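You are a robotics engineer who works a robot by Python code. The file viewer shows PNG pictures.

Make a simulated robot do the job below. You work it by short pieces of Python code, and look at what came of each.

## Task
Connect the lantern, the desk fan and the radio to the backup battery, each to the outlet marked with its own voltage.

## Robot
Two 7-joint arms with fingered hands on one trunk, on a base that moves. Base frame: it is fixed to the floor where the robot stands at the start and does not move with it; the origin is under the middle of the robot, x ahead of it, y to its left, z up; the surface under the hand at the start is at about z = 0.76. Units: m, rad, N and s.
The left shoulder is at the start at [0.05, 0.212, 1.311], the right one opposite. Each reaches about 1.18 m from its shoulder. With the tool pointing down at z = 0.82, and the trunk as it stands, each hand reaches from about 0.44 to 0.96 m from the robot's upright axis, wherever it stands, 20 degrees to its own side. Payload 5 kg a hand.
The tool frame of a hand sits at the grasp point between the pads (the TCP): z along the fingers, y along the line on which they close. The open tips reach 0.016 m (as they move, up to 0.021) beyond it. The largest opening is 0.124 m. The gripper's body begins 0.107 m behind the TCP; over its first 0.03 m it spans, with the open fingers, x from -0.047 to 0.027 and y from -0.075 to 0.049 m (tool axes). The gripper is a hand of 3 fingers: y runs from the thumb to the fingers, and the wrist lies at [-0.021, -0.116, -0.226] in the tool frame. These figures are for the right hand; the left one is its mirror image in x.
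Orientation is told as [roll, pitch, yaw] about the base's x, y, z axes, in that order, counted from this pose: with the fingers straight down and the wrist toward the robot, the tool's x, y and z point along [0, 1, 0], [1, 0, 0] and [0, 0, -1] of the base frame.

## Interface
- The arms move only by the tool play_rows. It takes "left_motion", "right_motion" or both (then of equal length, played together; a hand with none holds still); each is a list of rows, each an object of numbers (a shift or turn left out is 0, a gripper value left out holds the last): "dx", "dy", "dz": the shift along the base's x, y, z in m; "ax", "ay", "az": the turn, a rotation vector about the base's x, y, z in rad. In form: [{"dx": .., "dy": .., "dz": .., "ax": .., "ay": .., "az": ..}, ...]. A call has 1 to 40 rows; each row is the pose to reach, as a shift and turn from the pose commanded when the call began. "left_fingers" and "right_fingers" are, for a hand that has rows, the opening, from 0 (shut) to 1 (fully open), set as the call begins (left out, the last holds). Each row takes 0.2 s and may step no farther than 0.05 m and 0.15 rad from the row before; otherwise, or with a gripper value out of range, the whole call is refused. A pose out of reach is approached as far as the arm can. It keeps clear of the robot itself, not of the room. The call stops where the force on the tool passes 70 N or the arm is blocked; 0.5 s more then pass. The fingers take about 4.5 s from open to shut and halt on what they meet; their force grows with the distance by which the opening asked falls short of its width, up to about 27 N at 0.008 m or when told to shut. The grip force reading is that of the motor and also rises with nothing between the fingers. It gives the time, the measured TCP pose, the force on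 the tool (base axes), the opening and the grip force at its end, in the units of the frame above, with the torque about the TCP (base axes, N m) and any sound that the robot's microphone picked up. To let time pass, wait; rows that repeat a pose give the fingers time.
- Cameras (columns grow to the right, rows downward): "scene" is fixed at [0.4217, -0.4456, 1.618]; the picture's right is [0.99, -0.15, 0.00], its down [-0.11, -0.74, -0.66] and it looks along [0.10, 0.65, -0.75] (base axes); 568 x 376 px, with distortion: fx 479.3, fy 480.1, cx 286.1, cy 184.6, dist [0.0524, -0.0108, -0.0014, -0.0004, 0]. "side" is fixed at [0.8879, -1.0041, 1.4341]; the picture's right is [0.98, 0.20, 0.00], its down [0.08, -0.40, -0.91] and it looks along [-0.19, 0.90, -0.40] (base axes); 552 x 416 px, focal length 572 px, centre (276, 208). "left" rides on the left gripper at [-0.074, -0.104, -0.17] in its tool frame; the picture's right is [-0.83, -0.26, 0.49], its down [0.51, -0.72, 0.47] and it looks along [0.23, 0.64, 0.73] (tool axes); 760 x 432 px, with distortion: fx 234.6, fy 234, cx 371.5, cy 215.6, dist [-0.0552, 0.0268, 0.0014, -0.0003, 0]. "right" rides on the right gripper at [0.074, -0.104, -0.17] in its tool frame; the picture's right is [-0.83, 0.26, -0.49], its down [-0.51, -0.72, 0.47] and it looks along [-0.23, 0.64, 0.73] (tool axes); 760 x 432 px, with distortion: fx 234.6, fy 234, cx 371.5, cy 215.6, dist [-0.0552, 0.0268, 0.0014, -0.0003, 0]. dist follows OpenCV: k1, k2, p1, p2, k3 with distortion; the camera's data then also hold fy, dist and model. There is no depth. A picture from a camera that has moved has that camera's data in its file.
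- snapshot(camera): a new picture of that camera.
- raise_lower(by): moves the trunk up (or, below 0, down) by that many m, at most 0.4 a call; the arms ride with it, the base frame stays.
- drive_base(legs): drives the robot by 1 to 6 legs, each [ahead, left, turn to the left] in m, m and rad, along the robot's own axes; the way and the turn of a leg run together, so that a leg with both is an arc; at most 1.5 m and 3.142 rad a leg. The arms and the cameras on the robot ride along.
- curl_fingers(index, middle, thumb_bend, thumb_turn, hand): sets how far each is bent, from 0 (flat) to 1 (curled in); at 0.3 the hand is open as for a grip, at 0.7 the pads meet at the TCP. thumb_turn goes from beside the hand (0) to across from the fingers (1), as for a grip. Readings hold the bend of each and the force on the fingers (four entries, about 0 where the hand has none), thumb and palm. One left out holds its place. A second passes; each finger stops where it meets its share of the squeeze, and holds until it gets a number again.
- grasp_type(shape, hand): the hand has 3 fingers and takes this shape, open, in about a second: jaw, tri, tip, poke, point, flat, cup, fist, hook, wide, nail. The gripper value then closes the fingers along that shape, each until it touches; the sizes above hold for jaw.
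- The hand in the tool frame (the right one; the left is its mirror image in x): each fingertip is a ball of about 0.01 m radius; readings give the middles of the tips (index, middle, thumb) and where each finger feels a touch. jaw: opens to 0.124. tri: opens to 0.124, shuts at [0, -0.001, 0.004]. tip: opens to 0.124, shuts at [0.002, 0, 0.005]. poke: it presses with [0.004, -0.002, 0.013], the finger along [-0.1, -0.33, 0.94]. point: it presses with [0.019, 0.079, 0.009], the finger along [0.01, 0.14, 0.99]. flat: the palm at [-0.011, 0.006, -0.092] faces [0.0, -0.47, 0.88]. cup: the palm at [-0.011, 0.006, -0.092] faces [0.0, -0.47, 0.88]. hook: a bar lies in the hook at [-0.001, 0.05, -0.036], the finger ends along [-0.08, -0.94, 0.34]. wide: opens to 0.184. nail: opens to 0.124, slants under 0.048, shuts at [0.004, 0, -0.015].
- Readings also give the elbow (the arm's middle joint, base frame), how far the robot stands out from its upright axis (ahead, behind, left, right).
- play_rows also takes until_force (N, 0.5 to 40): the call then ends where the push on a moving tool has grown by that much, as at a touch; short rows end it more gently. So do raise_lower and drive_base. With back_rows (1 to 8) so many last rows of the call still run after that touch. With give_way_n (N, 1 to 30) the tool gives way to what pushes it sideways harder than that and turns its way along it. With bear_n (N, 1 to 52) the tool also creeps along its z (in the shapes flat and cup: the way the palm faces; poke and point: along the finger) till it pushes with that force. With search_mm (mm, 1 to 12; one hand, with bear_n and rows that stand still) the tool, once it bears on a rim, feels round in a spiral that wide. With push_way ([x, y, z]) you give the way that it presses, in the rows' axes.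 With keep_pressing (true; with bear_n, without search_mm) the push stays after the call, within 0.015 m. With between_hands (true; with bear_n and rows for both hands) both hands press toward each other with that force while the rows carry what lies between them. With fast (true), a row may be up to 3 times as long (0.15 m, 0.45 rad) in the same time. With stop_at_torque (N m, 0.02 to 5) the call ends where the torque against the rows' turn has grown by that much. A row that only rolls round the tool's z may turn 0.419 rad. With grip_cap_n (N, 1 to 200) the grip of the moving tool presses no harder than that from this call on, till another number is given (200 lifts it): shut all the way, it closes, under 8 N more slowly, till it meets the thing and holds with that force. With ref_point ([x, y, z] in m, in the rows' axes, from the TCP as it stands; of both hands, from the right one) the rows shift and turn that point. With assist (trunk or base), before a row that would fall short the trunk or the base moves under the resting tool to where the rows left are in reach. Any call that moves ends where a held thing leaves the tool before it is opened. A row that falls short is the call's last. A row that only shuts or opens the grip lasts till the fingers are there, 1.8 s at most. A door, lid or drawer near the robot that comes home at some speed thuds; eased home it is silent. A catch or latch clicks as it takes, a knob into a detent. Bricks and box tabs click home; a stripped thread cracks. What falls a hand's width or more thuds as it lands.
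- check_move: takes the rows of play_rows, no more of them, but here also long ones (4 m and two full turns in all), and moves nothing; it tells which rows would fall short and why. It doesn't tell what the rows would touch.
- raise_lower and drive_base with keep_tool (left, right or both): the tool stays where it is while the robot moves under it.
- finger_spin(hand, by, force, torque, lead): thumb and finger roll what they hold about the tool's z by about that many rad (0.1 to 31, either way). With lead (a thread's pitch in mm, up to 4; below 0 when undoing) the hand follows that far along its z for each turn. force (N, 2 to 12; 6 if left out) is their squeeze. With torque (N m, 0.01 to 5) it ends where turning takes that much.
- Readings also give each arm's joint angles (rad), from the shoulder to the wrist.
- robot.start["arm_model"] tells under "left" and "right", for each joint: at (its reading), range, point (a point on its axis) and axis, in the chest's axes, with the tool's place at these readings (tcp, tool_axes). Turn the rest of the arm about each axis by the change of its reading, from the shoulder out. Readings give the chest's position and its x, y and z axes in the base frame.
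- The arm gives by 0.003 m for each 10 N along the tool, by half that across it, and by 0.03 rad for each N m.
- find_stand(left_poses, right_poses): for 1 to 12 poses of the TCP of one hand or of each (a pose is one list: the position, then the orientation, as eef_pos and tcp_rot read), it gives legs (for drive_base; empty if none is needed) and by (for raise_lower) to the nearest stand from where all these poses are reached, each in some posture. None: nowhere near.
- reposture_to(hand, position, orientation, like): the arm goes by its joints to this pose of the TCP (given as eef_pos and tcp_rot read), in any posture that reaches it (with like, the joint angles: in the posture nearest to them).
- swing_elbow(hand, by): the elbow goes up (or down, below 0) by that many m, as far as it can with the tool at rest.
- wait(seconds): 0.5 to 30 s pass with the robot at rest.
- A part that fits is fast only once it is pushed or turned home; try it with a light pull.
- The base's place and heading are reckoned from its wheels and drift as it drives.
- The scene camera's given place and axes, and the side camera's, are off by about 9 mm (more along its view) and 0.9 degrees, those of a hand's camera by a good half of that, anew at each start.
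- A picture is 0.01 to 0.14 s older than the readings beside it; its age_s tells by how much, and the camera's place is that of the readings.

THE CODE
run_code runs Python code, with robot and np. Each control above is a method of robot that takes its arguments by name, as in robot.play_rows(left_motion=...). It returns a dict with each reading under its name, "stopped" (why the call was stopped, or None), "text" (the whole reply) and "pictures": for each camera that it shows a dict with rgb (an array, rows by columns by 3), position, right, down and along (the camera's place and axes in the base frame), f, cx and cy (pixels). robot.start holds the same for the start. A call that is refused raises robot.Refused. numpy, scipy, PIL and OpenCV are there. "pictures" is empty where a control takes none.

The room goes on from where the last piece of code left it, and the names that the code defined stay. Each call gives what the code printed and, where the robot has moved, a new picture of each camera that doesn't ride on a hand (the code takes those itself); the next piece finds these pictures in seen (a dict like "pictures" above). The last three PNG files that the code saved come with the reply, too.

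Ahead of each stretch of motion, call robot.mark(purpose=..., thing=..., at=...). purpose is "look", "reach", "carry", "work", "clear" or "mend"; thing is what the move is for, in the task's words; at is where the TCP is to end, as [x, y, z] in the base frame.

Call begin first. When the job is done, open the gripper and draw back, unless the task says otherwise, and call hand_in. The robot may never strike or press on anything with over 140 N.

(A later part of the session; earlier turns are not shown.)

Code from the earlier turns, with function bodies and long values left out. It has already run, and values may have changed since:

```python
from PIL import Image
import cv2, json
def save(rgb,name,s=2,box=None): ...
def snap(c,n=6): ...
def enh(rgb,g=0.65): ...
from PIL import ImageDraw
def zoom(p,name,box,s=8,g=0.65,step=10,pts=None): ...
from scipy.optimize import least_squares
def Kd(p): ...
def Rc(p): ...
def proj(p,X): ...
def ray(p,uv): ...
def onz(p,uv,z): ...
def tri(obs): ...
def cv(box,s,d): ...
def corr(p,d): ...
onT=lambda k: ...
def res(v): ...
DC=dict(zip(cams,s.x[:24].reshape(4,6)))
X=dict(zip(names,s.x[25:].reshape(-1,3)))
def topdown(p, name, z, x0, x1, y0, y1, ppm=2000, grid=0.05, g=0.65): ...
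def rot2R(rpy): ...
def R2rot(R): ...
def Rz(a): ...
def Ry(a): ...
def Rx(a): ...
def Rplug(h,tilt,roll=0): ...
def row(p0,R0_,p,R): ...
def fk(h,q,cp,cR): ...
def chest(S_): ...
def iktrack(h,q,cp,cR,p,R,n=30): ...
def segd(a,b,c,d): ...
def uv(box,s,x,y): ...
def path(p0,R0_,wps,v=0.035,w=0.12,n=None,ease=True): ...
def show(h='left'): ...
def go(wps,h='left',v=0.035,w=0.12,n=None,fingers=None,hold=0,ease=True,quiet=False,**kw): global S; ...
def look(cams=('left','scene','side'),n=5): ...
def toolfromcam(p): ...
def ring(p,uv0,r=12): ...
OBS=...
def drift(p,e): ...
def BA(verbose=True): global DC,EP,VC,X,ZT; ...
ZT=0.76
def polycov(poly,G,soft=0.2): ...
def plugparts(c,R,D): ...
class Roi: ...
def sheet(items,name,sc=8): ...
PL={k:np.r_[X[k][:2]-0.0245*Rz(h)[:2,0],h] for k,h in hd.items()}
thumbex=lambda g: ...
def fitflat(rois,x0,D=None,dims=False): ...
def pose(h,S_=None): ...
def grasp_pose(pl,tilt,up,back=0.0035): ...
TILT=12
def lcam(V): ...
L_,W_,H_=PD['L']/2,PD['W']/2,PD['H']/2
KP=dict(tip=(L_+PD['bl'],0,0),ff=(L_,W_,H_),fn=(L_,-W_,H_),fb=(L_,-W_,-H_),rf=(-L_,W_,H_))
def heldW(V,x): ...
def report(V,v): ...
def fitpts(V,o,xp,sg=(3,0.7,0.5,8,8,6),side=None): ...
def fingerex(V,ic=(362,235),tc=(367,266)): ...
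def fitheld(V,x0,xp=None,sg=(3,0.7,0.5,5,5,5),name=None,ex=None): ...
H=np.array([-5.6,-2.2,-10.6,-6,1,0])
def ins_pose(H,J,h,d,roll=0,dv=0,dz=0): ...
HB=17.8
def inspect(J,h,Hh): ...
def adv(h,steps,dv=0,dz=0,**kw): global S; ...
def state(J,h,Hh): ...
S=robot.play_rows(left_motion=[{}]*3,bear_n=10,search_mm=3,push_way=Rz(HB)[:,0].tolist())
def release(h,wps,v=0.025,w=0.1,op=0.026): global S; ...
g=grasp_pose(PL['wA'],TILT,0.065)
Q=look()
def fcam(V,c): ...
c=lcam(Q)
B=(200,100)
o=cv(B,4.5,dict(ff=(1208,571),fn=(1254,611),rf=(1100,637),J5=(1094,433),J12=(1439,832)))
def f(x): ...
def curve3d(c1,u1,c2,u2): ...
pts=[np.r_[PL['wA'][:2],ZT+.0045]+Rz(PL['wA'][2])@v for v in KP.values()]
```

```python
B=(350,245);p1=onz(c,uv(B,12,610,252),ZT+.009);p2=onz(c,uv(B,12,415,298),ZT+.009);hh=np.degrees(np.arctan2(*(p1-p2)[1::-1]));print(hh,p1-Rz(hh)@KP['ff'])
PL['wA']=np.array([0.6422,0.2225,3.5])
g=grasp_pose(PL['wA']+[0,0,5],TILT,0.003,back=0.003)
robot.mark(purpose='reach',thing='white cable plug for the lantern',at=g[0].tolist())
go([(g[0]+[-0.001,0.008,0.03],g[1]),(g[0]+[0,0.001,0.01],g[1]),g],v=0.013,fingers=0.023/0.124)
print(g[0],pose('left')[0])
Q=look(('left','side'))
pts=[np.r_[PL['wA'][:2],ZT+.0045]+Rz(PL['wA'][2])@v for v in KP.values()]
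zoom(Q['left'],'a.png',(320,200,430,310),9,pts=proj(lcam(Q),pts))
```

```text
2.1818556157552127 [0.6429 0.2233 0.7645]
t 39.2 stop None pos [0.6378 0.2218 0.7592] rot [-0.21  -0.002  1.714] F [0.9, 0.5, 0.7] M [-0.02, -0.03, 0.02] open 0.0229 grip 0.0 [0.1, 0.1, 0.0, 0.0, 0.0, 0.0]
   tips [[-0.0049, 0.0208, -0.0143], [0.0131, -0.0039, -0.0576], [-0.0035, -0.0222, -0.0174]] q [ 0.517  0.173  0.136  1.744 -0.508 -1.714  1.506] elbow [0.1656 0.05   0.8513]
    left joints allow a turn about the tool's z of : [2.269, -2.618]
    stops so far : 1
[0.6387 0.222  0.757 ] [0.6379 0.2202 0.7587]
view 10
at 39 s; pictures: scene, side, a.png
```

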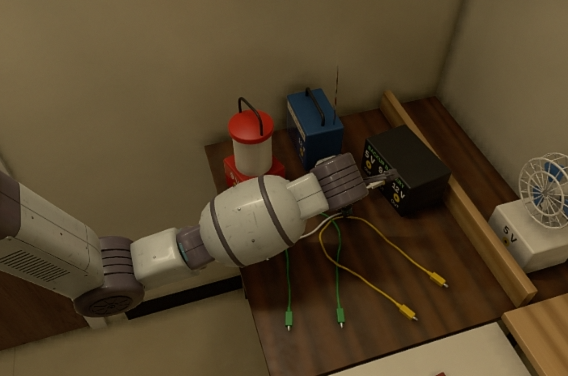

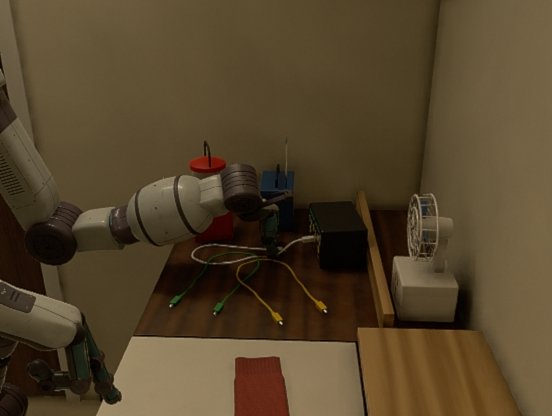

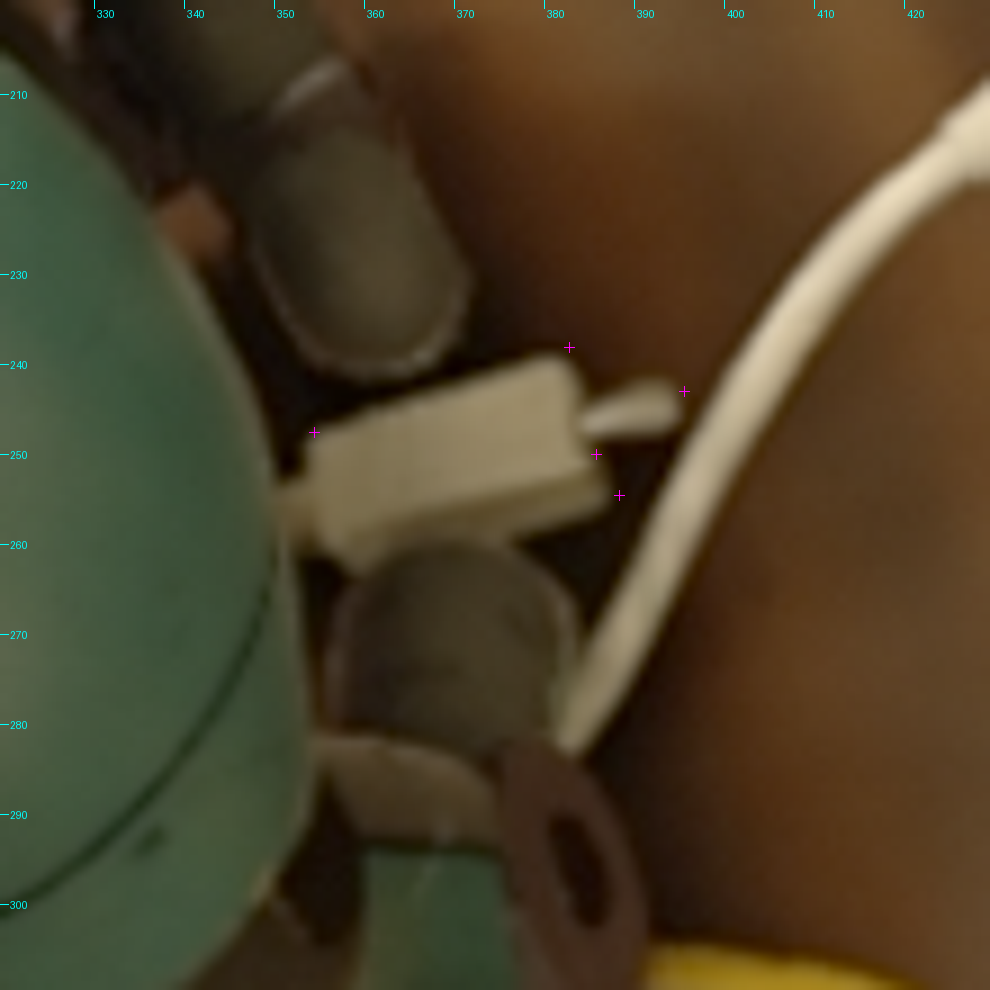

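```python
def press(d=(0,0),pre=-0.0015):
    global S
    r=dict(dx=float(d[0]),dy=float(d[1]),dz=pre)
    S=robot.play_rows(left_motion=[r]*6,bear_n=3,push_way=[0,0,-1])
    print('press',S['stopped'],pose('left')[0],S['left_eef_pos'],S.get('left_mean force'),S.get('left_touch'))
    return S.get('left_mean force',[0,0,0])[2]>0.8 and (S['left_eef_pos'][2]+pose('left')[0][2])/2<0.7558
def shut():
    global S
    S=robot.play_rows(left_motion=[{}],left_fingers=0,grip_cap_n=5,bear_n=3,push_way=[0,0,-1]);show()
if press((0.0003,0.001)): shut()
Q=look(('left','side'))
zoom(Q['left'],'a.png',(320,200,430,310),9)
```

```text
press None [0.6381 0.223  0.7549] [0.6376, 0.2213, 0.7561] [0.61, 0.34, 1.08] None
t 42.6 stop None pos [0.6379 0.2215 0.7554] rot [-0.21  -0.002  1.714] F [0.2, -0.6, 3.3] M [-0.01, -0.01, 0.02] open 0.0083 grip 5.2 [5.3, 0.1, 0.0, 0.0, 5.1, 0.1]
   tips [[-0.006, 0.012, -0.0137], [0.0134, -0.0044, -0.0686], [-0.0031, -0.017, -0.0174]] q [ 0.513  0.171  0.138  1.735 -0.508 -1.705  1.511] elbow [0.1648 0.0456 0.8514]
    left_touch : [[-0.0025, 0.0049, -0.0109], None, [-0.0036, -0.0081, -0.0165]]
    left joints allow a turn about the tool's z of : [2.269, -2.618]
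    stops so far : 1
view 11
at 43 s; pictures: scene, side, a.png
```

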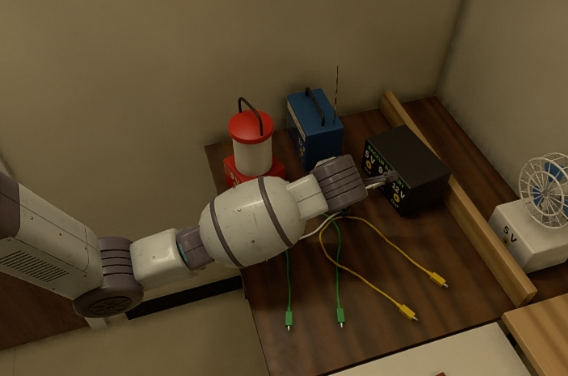

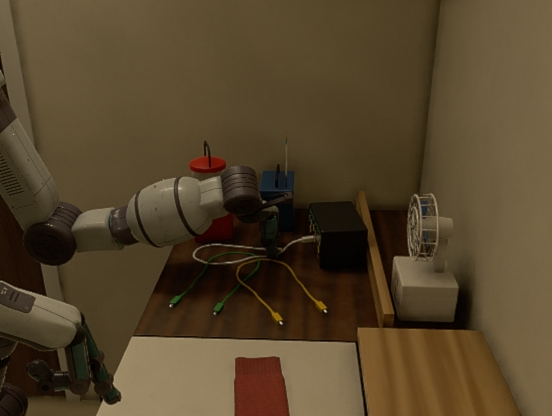

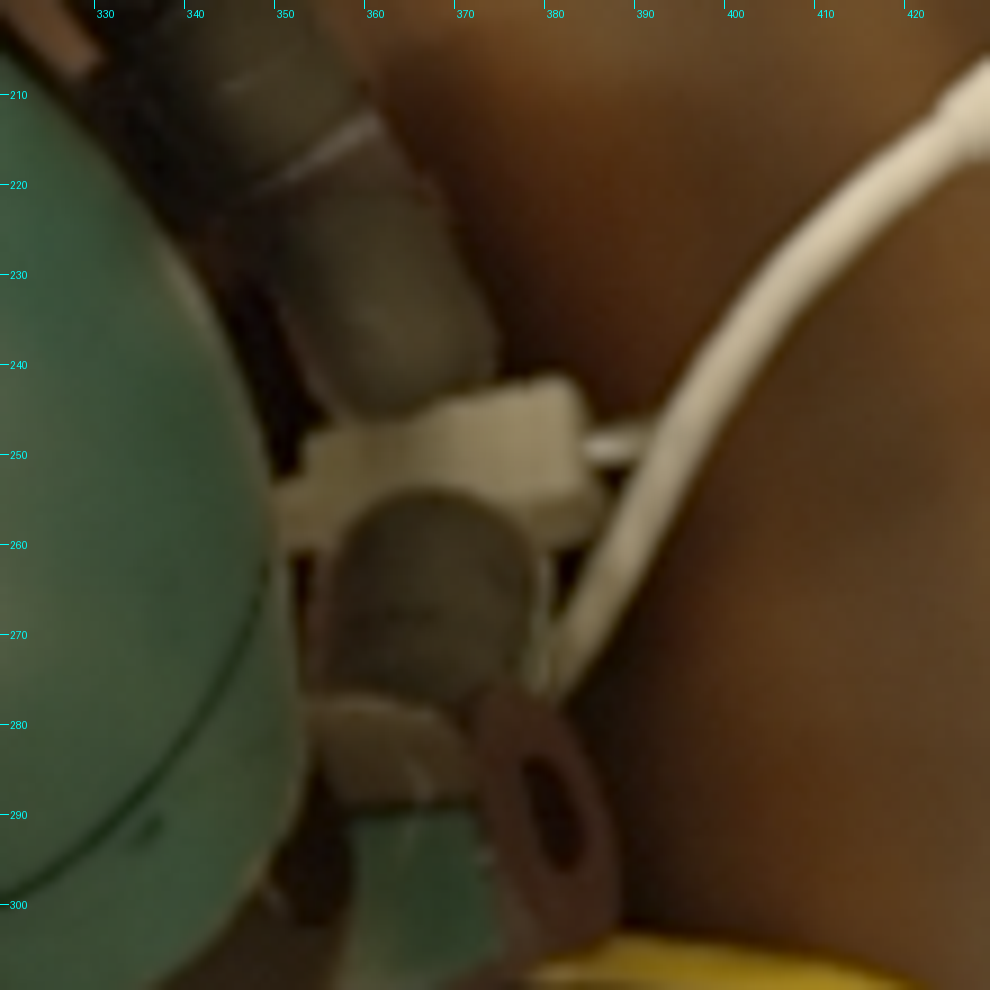

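```python
robot.mark(purpose='carry',thing='white cable plug to the lantern',at=[0.35,0.24,0.79])
S=robot.play_rows(left_motion=[dict(dz=0.0),dict(dz=0.005),dict(dz=0.013,dx=-0.003),dict(dz=0.023,dx=-0.008),dict(dz=0.038,dx=-0.018,dy=-0.003),dict(dz=0.05,dx=-0.03,dy=-0.008)],left_fingers=0,grip_cap_n=20);show()
Q=look(('left','side'))
zoom(Q['left'],'a.png',(320,200,430,310),9)
zoom(Q['side'],'b.png',(170,190,340,290),9)
```

```text
t 44.3 stop None pos [0.6071 0.2136 0.8029] rot [-0.211 -0.002  1.714] F [-0.6, 0.4, -0.7] M [-0.01, -0.01, -0.01] open 0.0049 grip 20.3 [17.8, 0.0, 0.1, 0.0, 17.7, 0.0]
   tips [[-0.0057, 0.0123, -0.0128], [0.0132, -0.0017, -0.071], [-0.0034, -0.0148, -0.0163]] q [ 0.483  0.168  0.15   1.888 -0.518 -1.806  1.445] elbow [0.1499 0.0446 0.8495]
    left_touch : [[-0.0031, 0.005, -0.0106], None, [-0.0042, -0.0085, -0.012]]
    left joints allow a turn about the tool's z of : [5.411, -2.793]
    stops so far : 1
view 12
at 44 s; pictures: scene, side, a.png, b.png
```

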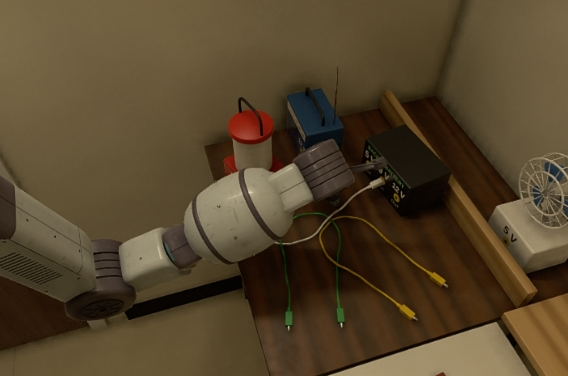

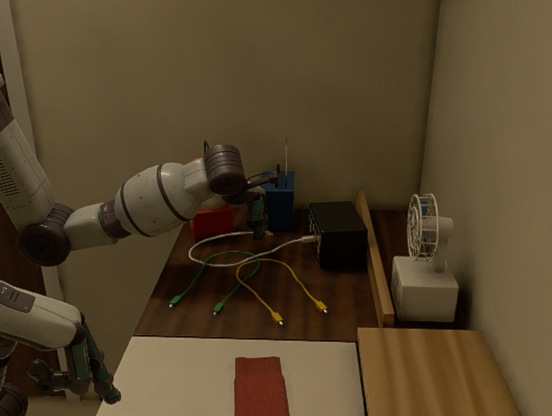

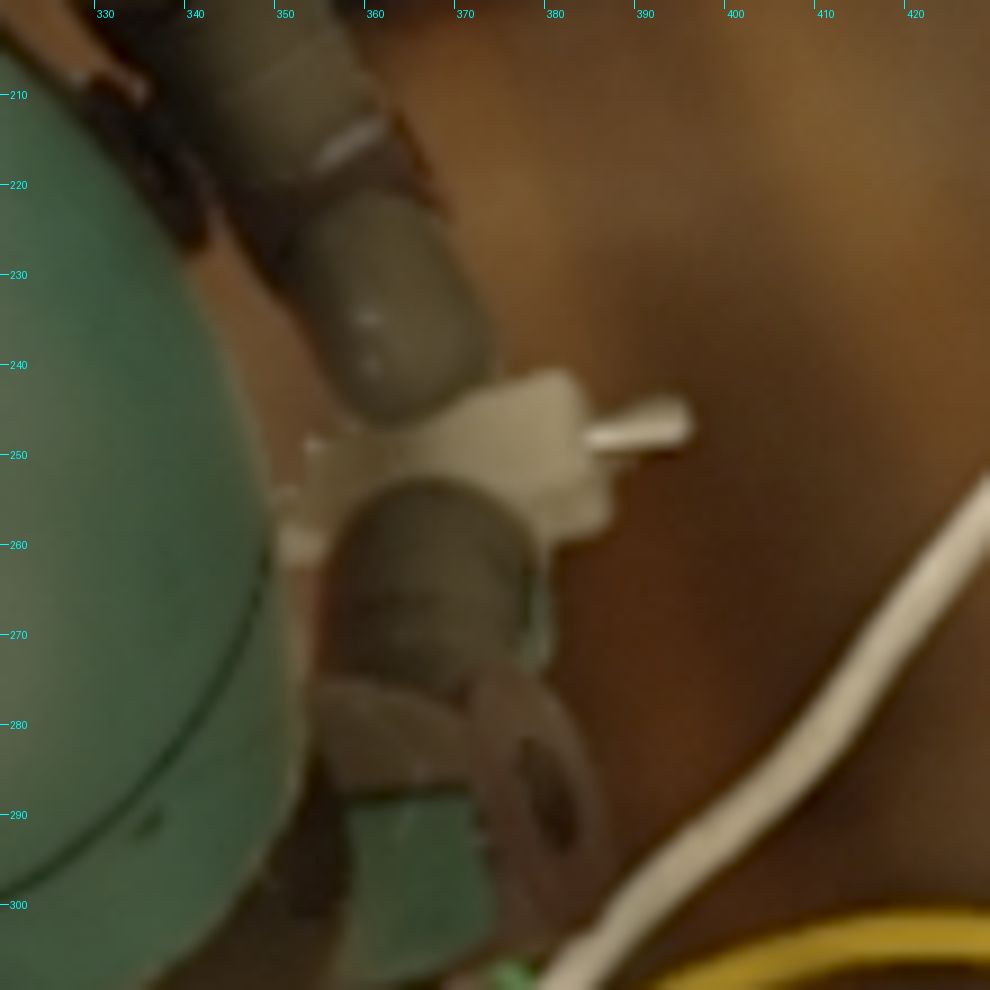

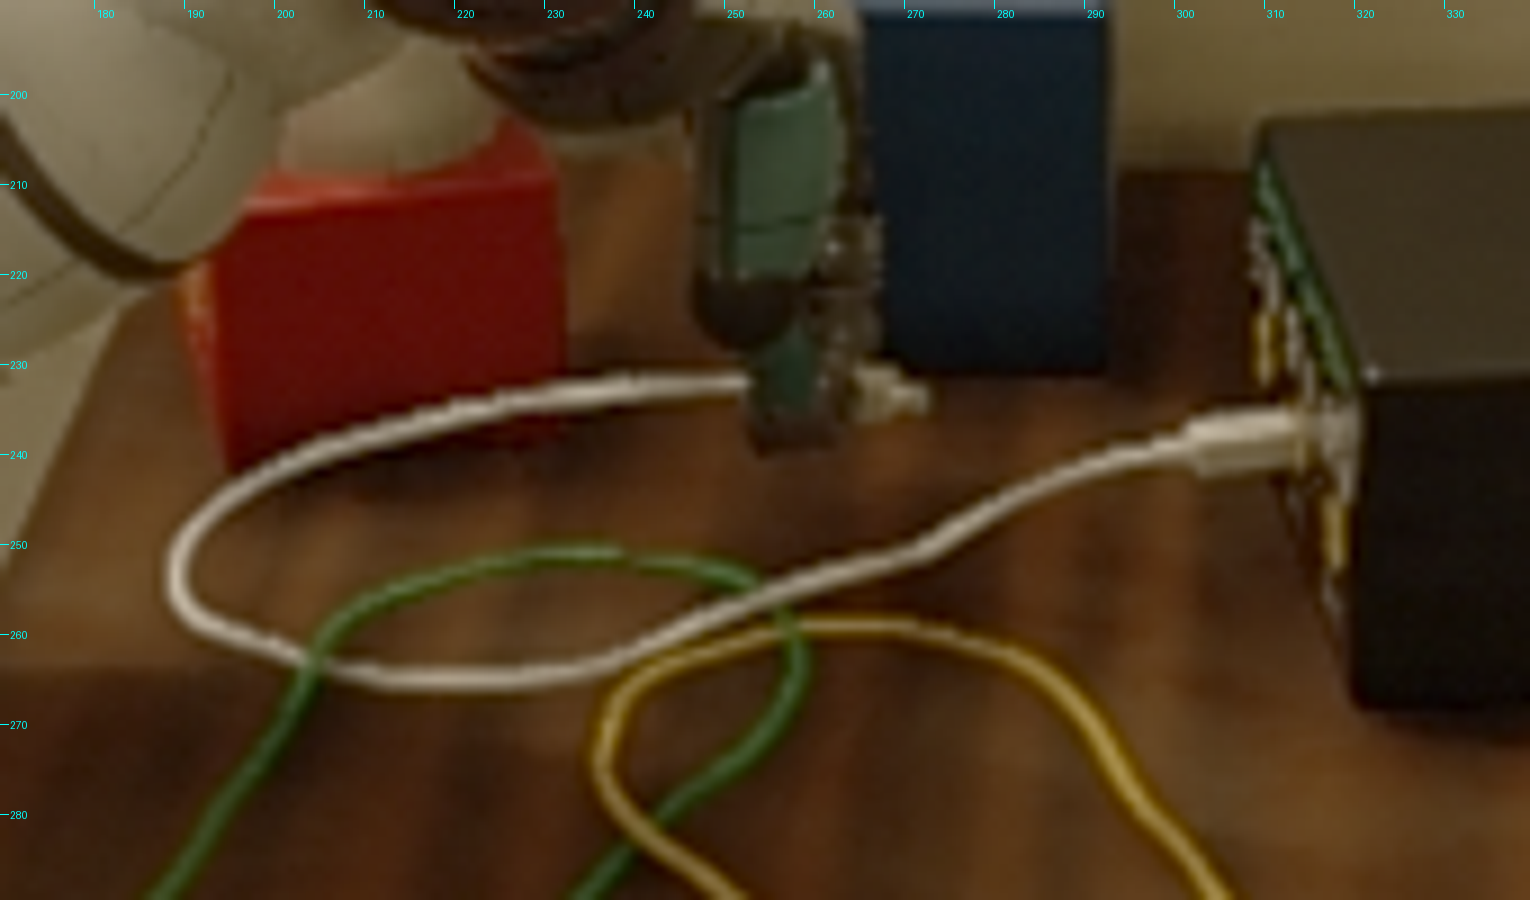

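```python
B=(320,200)
H=fitpts(Q,cv(B,9,dict(tip=(691,420),ff=(572,366),fn=(594,478),fb=(614,524),rf=(303,434))),np.array([-7,-2,-8.8,-8,0,0]),side=uv((170,190),9,928,399))
HL=26.3
n_=Rz(HL)[:,0];fp=(X['lTff']+X['lTfn'])/2-0.0007*n_
d=ray(VC[0],OBS[0][3]['lJ']);o_=VC[0]['position'];LJ=o_+d*((fp-o_)@n_)/(d@n_);print(LJ,fp,onz(VC[0],OBS[0][3]['lJ'],0.8))
LJ=onz(VC[0],OBS[0][3]['lJ'],0.8)
g=ins_pose(H,LJ,HL,0.05)
wps=[((0.54,0.155,0.83),Rplug(12,TILT)),((0.435,0.128,0.84),Rplug(20,TILT)),((0.36,0.155,0.82),Rplug(29,TILT)),g]
c=robot.check_move(left_motion=path(*pose('left'),wps,0.028))['text'];print(c)
if 'every row' in c:
    robot.mark(purpose='carry',thing='white cable plug to the lantern',at=g[0].tolist())
    go(wps,v=0.028,fingers=0,grip_cap_n=12)
    Q=inspect(LJ,HL,H)
    zoom(Q['left'],'c.png',(150,0,700,432),3,step=50,pts=proj(lcam(Q),[LJ]+[X[k] for k in X if k[0]=='l']))
```

```text
held [-6.2 -2.2 -9.1 -8.3  1.8 -0.9] tip [0.6362 0.2121 0.8105] tip in tool [-0.0286 -0.0055 -0.0036] heading -0.1 pitch(down) 1.8
  res [-0.8 -0.   0.1  0.  -0.4  0.3 -0.  -0.6  0.8  0.1  0.3 -0.3 -0.6 -0.   0.2 -0.1  1.1  1.3]
[0.4067 0.2669 0.8011] [0.4066 0.2669 0.8428] [0.4067 0.2678 0.8   ]
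left hand would fall short: row 10, 11, 12, 13 (row 10: the arm would meet the robot's body; short by 0.008 m and 0.017 rad; another posture of the arm reaches the last pose; with assist the robot looks for a place from which the rows are in reach)
left fingertips at the last pose, as now bent (base frame): [[0.331, 0.246, 0.806], [0.313, 0.217, 0.858], [0.344, 0.222, 0.81]]
at 44 s; pictures: scene, side
```

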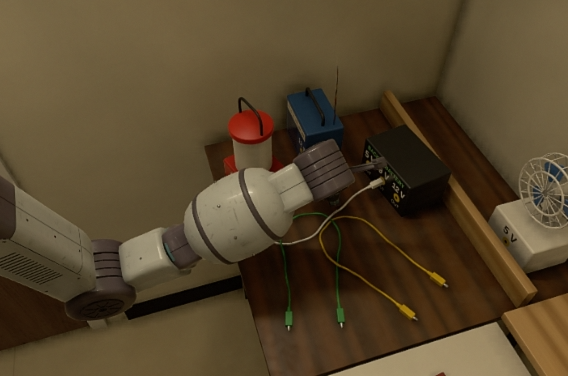

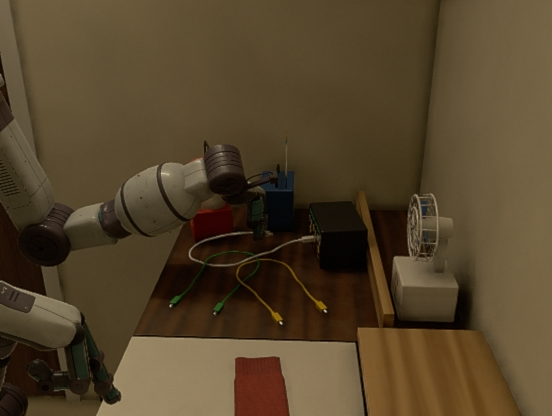

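```python
p0,R0l=pose('left')
def chk(wps,v=0.028):
    rows=path(p0,R0l,wps,v);t=robot.check_move(left_motion=rows)['text'].split('\n')[0];return len(rows),t
cp,cR=chest(S);q=S['left_joint angles']
for p,R in wps:
    q,e,pts=iktrack('left',q,cp,cR,np.array(p),R);print(np.round(q,2),e,pts[3],pts[5])
for roll in(0,10,-10,20):
  for zz in(0.84,0.81):
    g=ins_pose(H,LJ,HL,0.045,roll=roll)
    w=[((0.54,0.16,zz-0.005),Rplug(10,TILT,roll*.3)),((0.435,0.135,zz),Rplug(14,TILT,roll*.7)),((0.365,0.165,zz-0.015),Rplug(22,TILT,roll)),g,ins_pose(H,LJ,HL,-0.02,roll=roll)]
    print(roll,zz,chk(w))
```

```text
[ 0.44 -0.16  0.27  2.09 -0.83 -1.77  1.24] 1.3189618400714638e-07 [ 0.1286 -0.1068  0.8414] [0.4979 0.0277 1.0462]
[ 0.27 -0.23  0.23  2.3  -0.92 -1.85  1.31] 1.2454610653037535e-06 [ 0.0491 -0.1424  0.8411] [ 0.411  -0.0039  1.0562]
[ 0.15 -0.24  0.3   2.37 -0.88 -1.86  1.42] 2.034785715762622e-06 [-0.0075 -0.1434  0.8449] [0.3569 0.0209 1.0362]
[ 0.14 -0.18  0.48  2.3  -0.74 -1.79  1.49] 6.753209430267706e-07 [-0.0157 -0.1082  0.8396] [0.3403 0.0981 1.0041]
0 0.84 (17, 'every row is in reach')
0 0.81 (17, 'every row is in reach')
10 0.84 (17, 'every row is in reach')
10 0.81 (17, 'every row is in reach')
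-10 0.84 (17, 'every row is in reach')
-10 0.81 (17, 'every row is in reach')
20 0.84 (17, 'every row is in reach')
20 0.81 (17, 'every row is in reach')
at 44 s; pictures: scene, side
```

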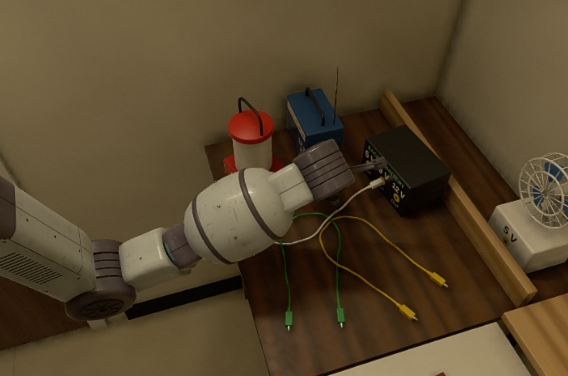

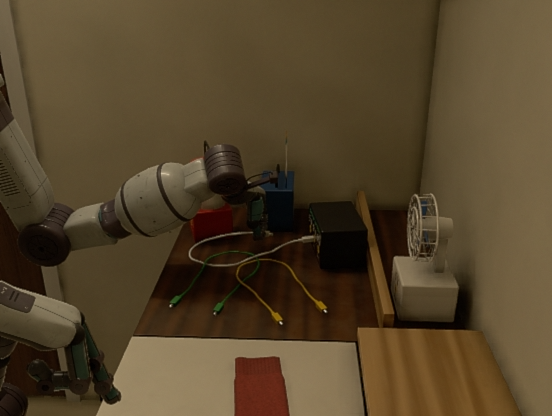

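```python
g=ins_pose(H,LJ,HL,0.045)
wps=[((0.54,0.16,0.825),Rplug(10,TILT)),((0.435,0.135,0.83),Rplug(14,TILT)),((0.365,0.165,0.815),Rplug(22,TILT)),g]
c=chk(wps);print(c)
if 'every row' in c[1]:
    robot.mark(purpose='carry',thing='white cable plug to the lantern',at=g[0].tolist())
    go(wps,v=0.028,fingers=0,grip_cap_n=12)
    Q=inspect(LJ,HL,H)
    zoom(Q['left'],'c.png',(150,0,700,432),3,step=50,pts=proj(lcam(Q),[LJ]+[X[k] for k in X if k[0]=='l']))
```

```text
(15, 'every row is in reach')
t 47.7 stop None pos [0.3412 0.2363 0.7928] rot [-0.241  0.011  2.176] F [1.1, 0.0, -0.6] M [0.0, 0.01, -0.02] open 0.0054 grip 11.4 [11.9, 0.0, 0.1, 0.0, 12.0, 0.0]
   tips [[-0.0057, 0.0123, -0.0128], [0.0132, -0.0017, -0.071], [-0.0031, -0.0161, -0.0166]] q [ 0.065  0.026  0.36   2.295 -0.595 -1.943  1.674] elbow [-0.0482 -0.0165  0.8432]
    left_touch : [[-0.0022, 0.0046, -0.0118], None, [-0.0036, -0.0075, -0.013]]
    left joints allow a turn about the tool's z of : [2.618, -3.84]
    stops so far : 1
view 13
tip rel jack (along,left,up) mm [-44.5   0.9   2.6]
at 48 s; pictures: scene, side, a.png, b.png, c.png
```

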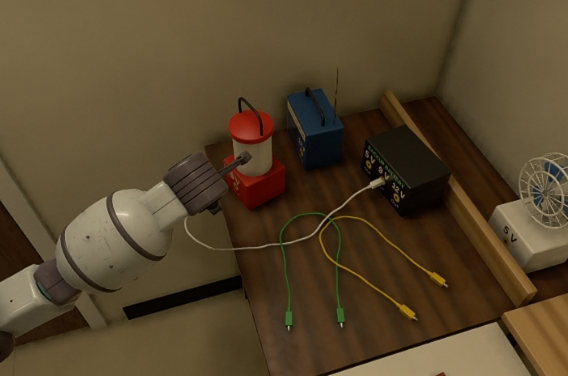

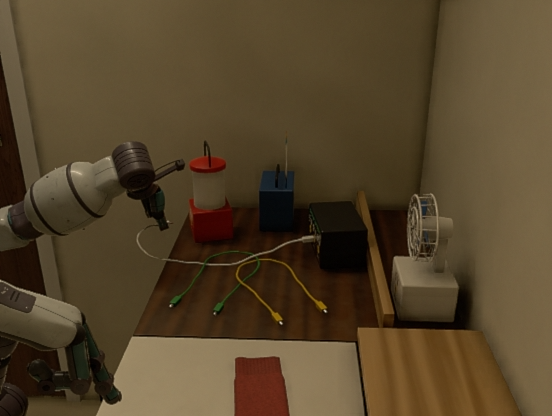

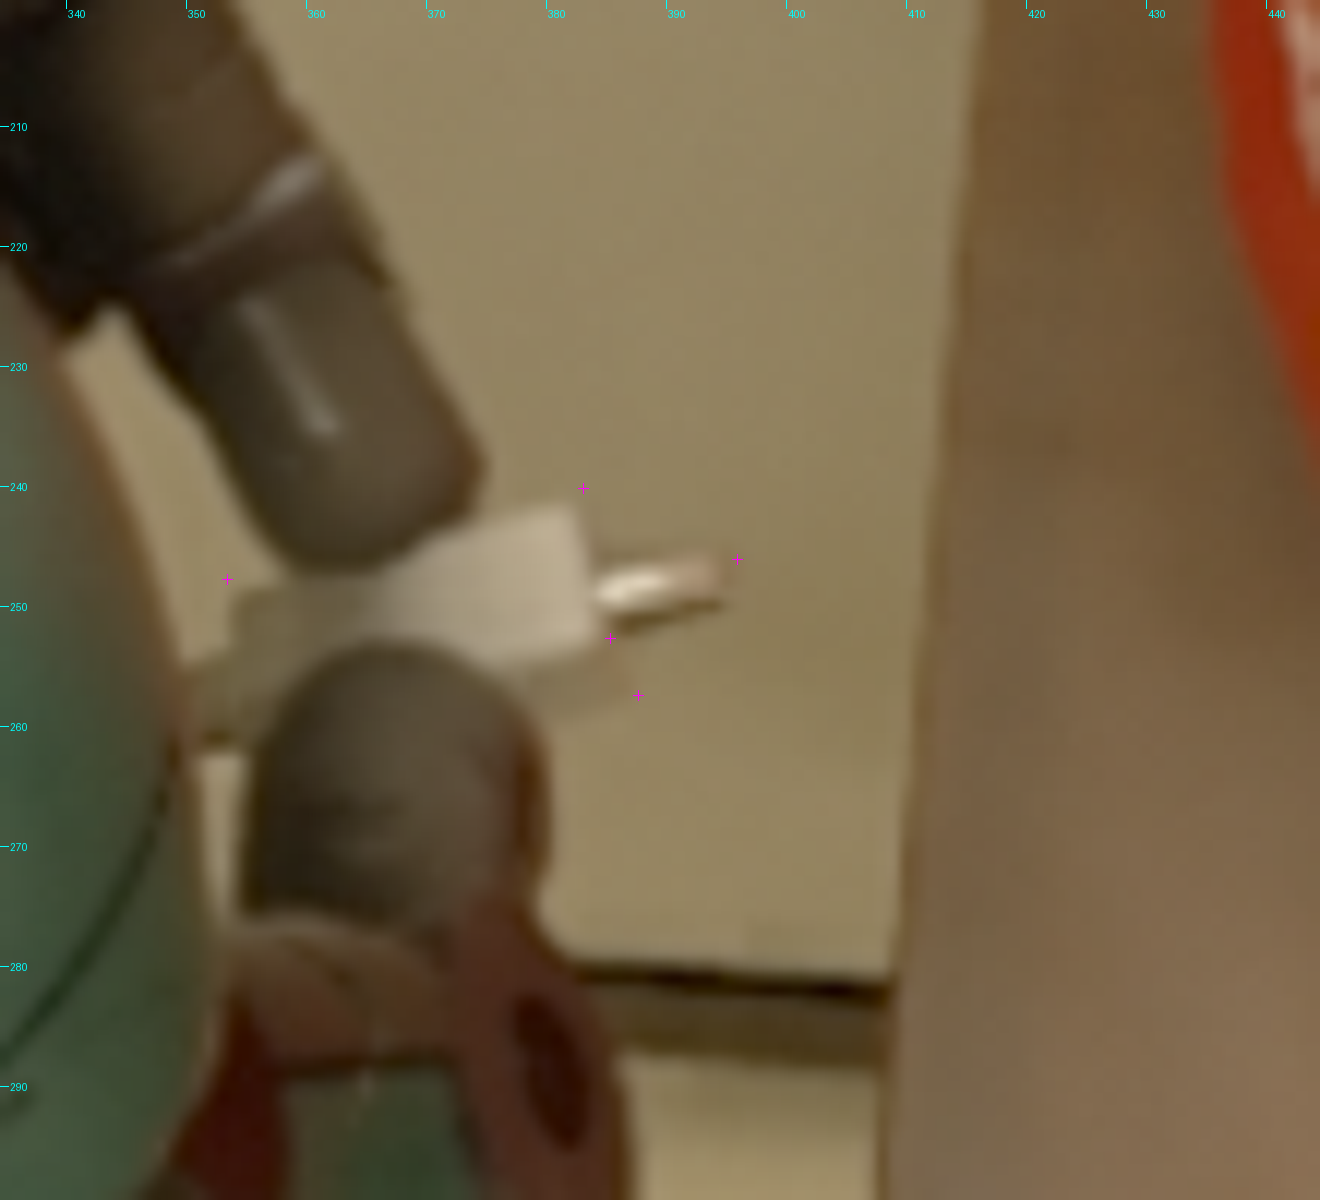

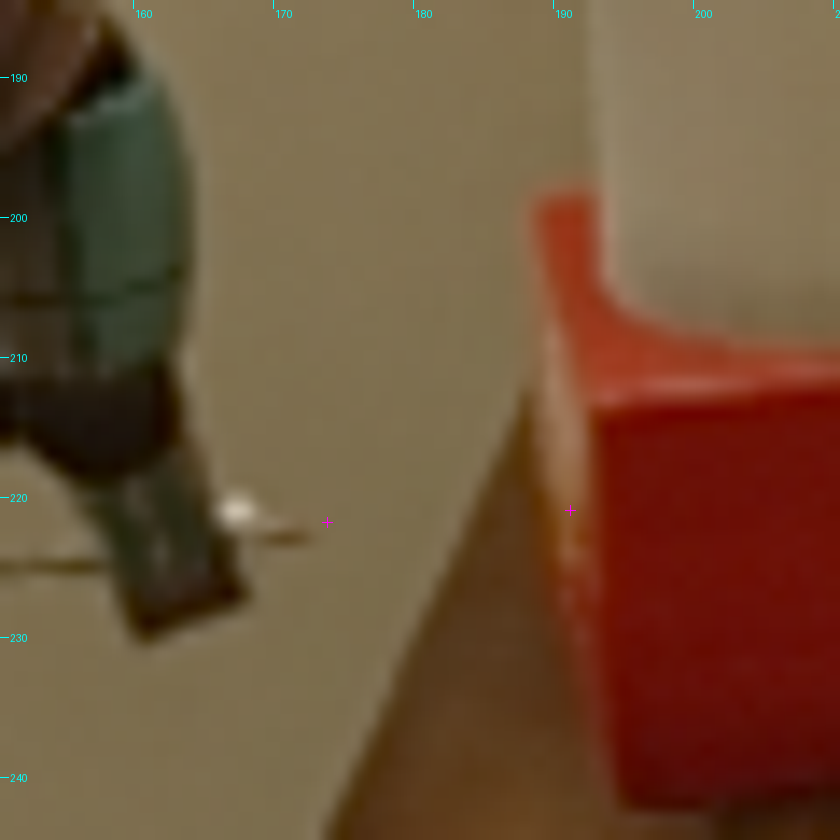

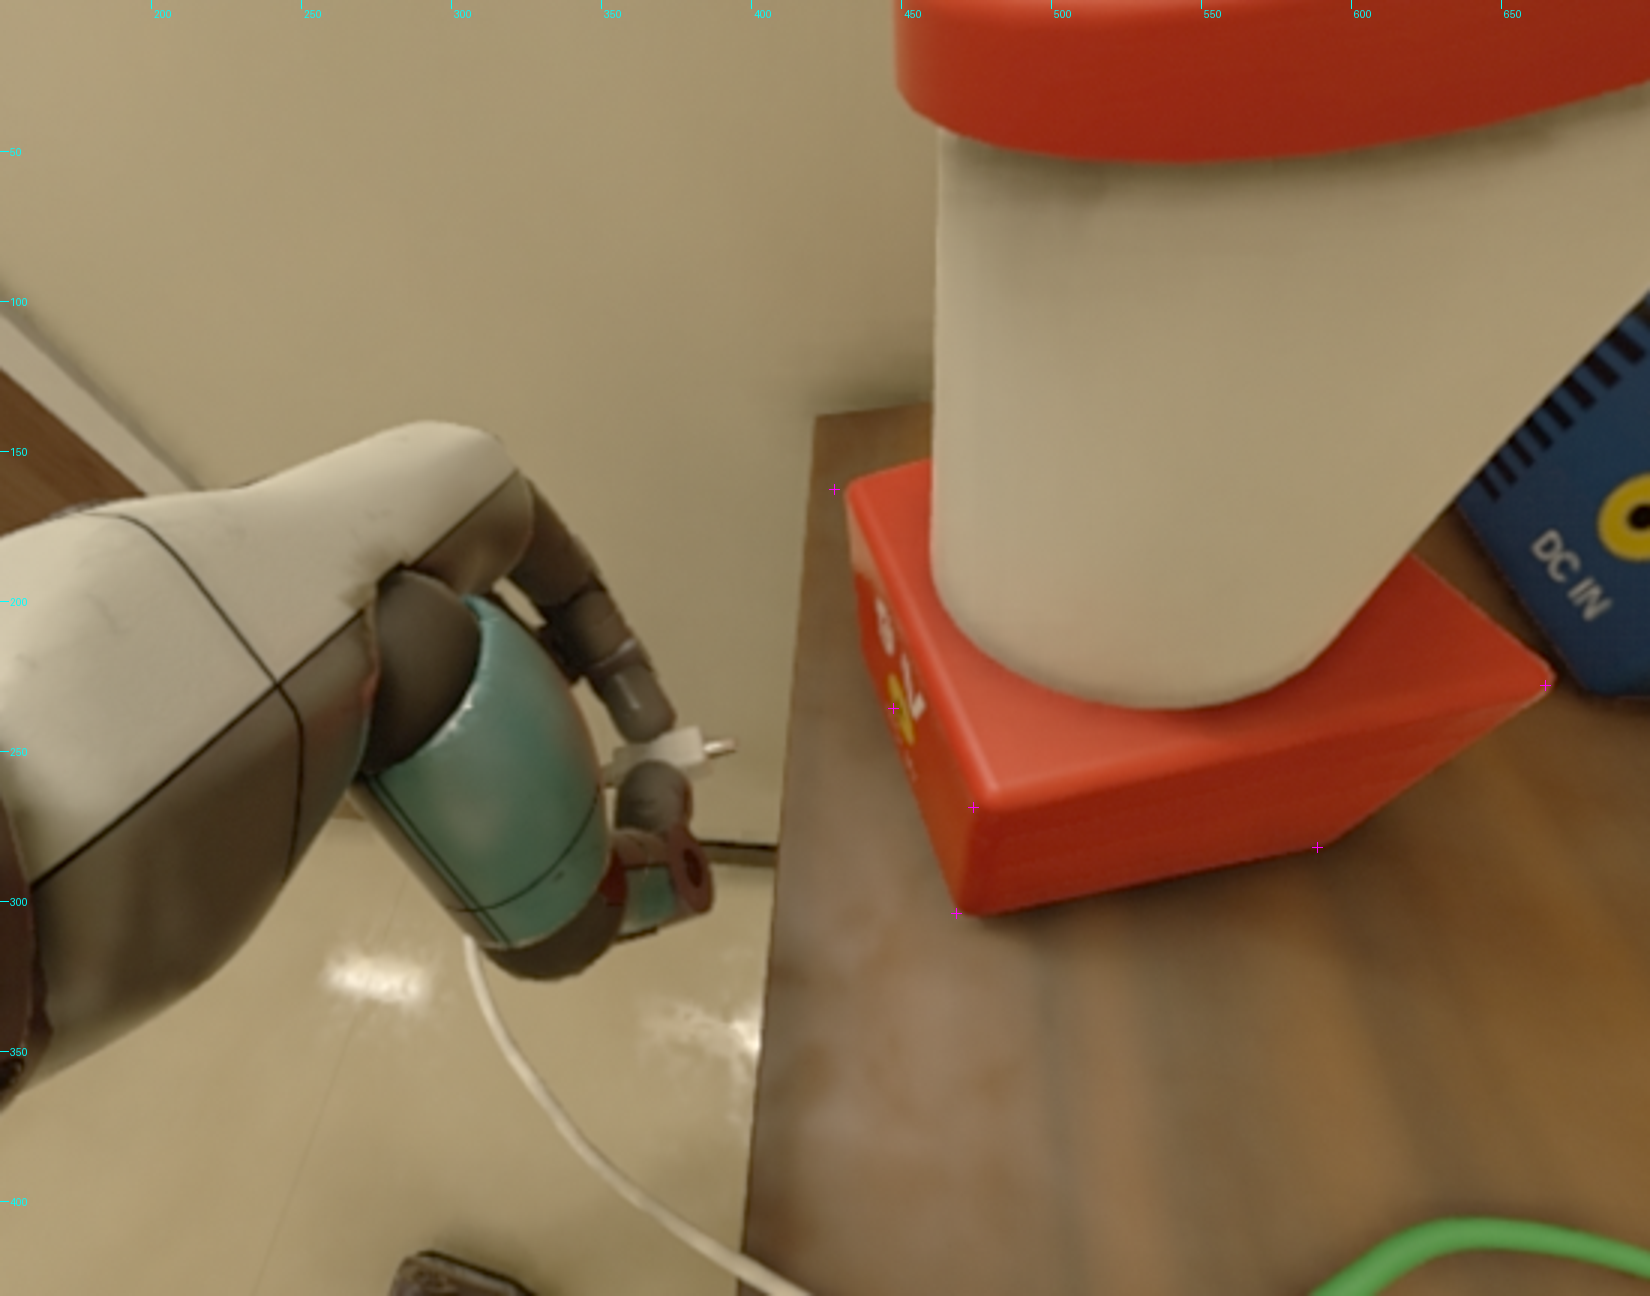

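```python
def face(cam,J,h,name,w=0.05,ppm=8000):
    n=int(2*w*ppm);v=w-(np.arange(n)+.5)/ppm
    G=(np.array(J)+v[None,:,None]*Rz(h)[:,1]+v[:,None,None]*np.array([0,0,1.])).reshape(-1,3)
    u=proj(cam,G).reshape(n,n,2).astype(np.float32)
    im=Image.fromarray(np.clip(cv2.remap(enh(cam['rgb']).astype(np.float32),u[...,0],u[...,1],cv2.INTER_CUBIC),0,255).astype(np.uint8))
    d=ImageDraw.Draw(im);r=0.0105*ppm;d.ellipse([n/2-r,n/2-r,n/2+r,n/2+r],outline=(255,0,255));im.save(name)
c=lcam(Q);B=(335,200)
print(g[0],pose('left')[0],S['left_eef_pos'],fk('left',S['left_joint angles'],*chest(S))[0])
H=fitpts(Q,cv(B,12,dict(tip=(724,577),ff=(573,500),fn=(602,645),fb=(630,697),rf=(228,592))),np.array([-7,-2,-9.3,-8,0,0]),side=uv((151,185),14,312,530))
u=ring(Q['left'],uv((150,0),3,899,710),14);print(u,uv((150,0),3,899,710))
LJc=onz(c,u,0.8);print(LJc,LJ)
a=onz(c,uv((150,0),3,1000,912),0.761);b=onz(c,uv((150,0),3,1315,847),0.761);print('side heading',np.degrees(np.arctan2(*(b-a)[1::-1])))
a=onz(c,uv((150,0),3,952,890),0.761);b=onz(c,uv((150,0),3,864,655),0.761);print('front heading',np.degrees(np.arctan2(*(b-a)[1::-1]))-90,(a-LJc)@Rz(HL)[:,0])
face(c,LJc,HL,'a.png');face(VC[0],LJ,HL,'b.png')
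zoom(Q['left'],'c.png',(420,190,490,270),12,pts=[u])
tip,Rp=report(Q,H);print(Rz(HL).T@(tip-LJc)*1e3)
```

```text
[0.341  0.2371 0.7897] [0.3411 0.238  0.7923] [0.3412, 0.2363, 0.7928] [0.3397 0.2363 0.7922]
held [-5.2 -2.4 -8.7 -8.1  2.  -2.4] tip [0.3657 0.2483 0.802 ] tip in tool [-0.0275 -0.0056 -0.0032] heading 26.6 pitch(down) 0.1
  res [ 0.8 -1.5  0.3 -0.4 -0.4  0.2 -0.1  1.8 -1.7 -0.5  0.6 -0.5  1.2 -0.   0.2 -0.4  2.  -0.6]
[450.0922 235.9327] [449.1667 236.1667]
[0.4089 0.2679 0.8   ] [0.4067 0.2678 0.8   ]
side heading 25.99359225960094
front heading 26.58860198468652 0.001411459671239571
held [-5.2 -2.4 -8.7 -8.1  2.  -2.4] tip [0.3657 0.2483 0.802 ] tip in tool [-0.0275 -0.0056 -0.0032] heading 26.6 pitch(down) 0.1
[-47.4335   1.5404   1.9528]
at 48 s; pictures: a.png, b.png, c.png
```

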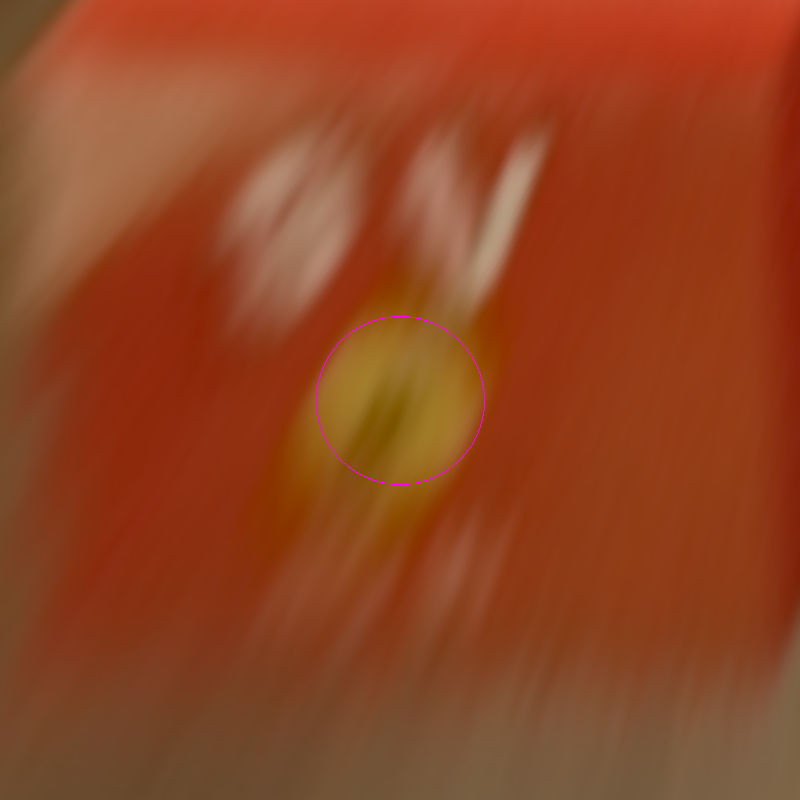

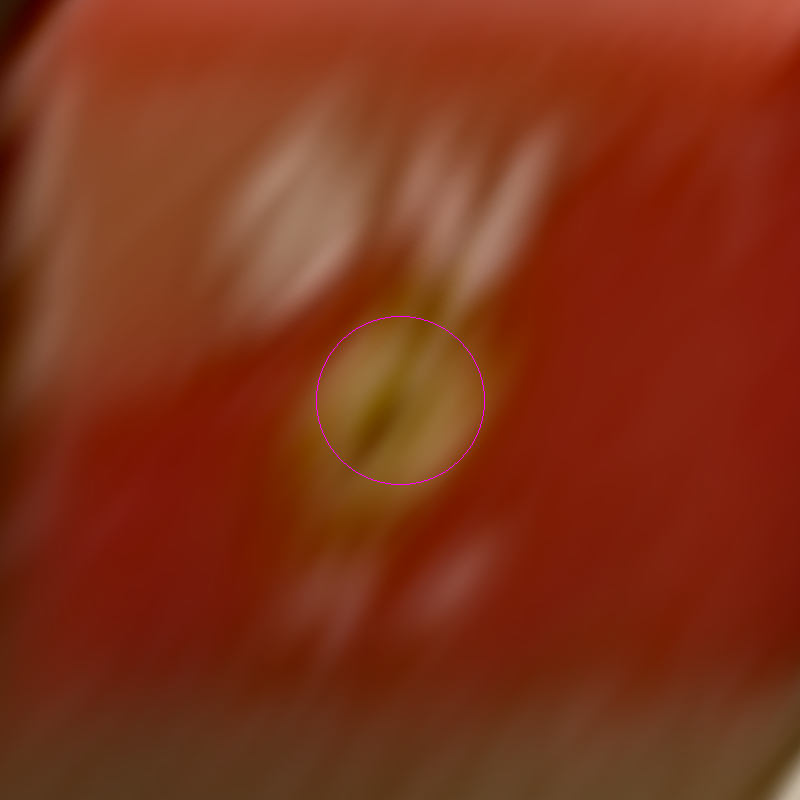

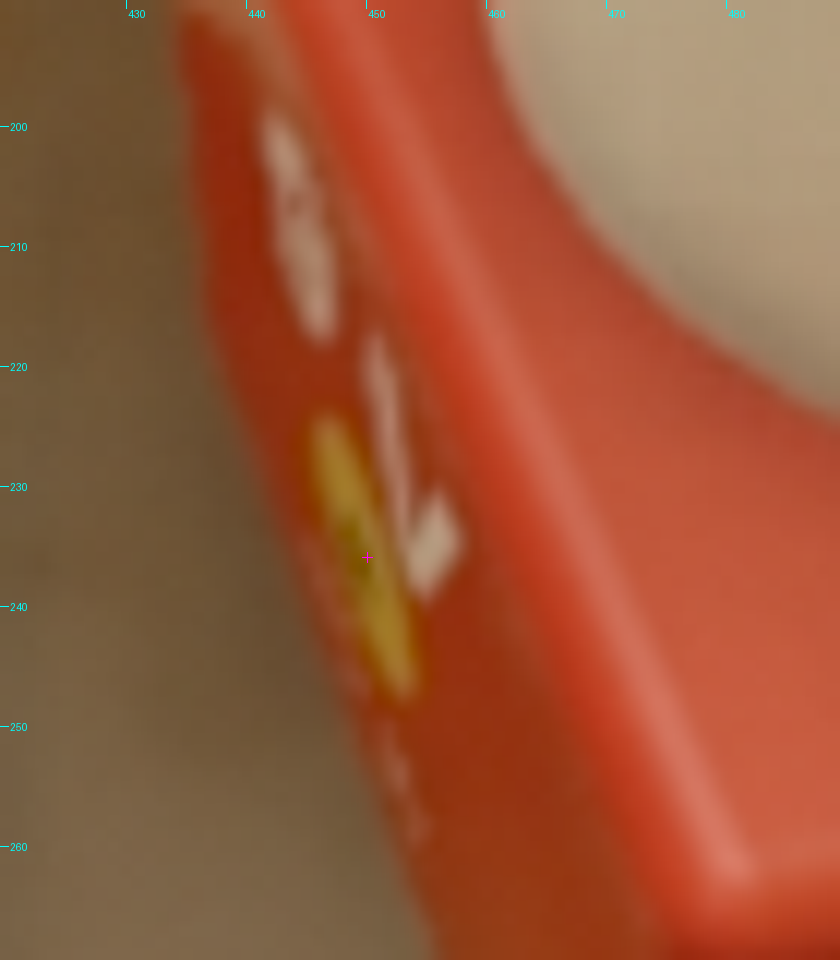

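```python
robot.mark(purpose='work',thing='white cable plug into the lantern',at=ins_pose(H,LJc,HL,-0.0095)[0].tolist())
adv(HL,[7,20,33,40],dv=-1.3,dz=-1.5,left_fingers=0,grip_cap_n=18);state(LJc,HL,H)
Q=inspect(LJc,HL,H)
```

```text
t 48.8 stop: None | tip-jack cam [-9.5 -1.7 -0.3] read [-9.5 -1.8 -0.2] F [ 0.3 -0.   0.2] M [-0.02, 0.0, 0.0] grip 17.8 0.0054 [[-0.0041, 0.0047, -0.0109], None, [-0.0057, -0.0076, -0.0122]]
view 14
tip rel jack (along,left,up) mm [-9.5 -1.7 -0.3]
at 49 s; pictures: scene, side, a.png, b.png
```

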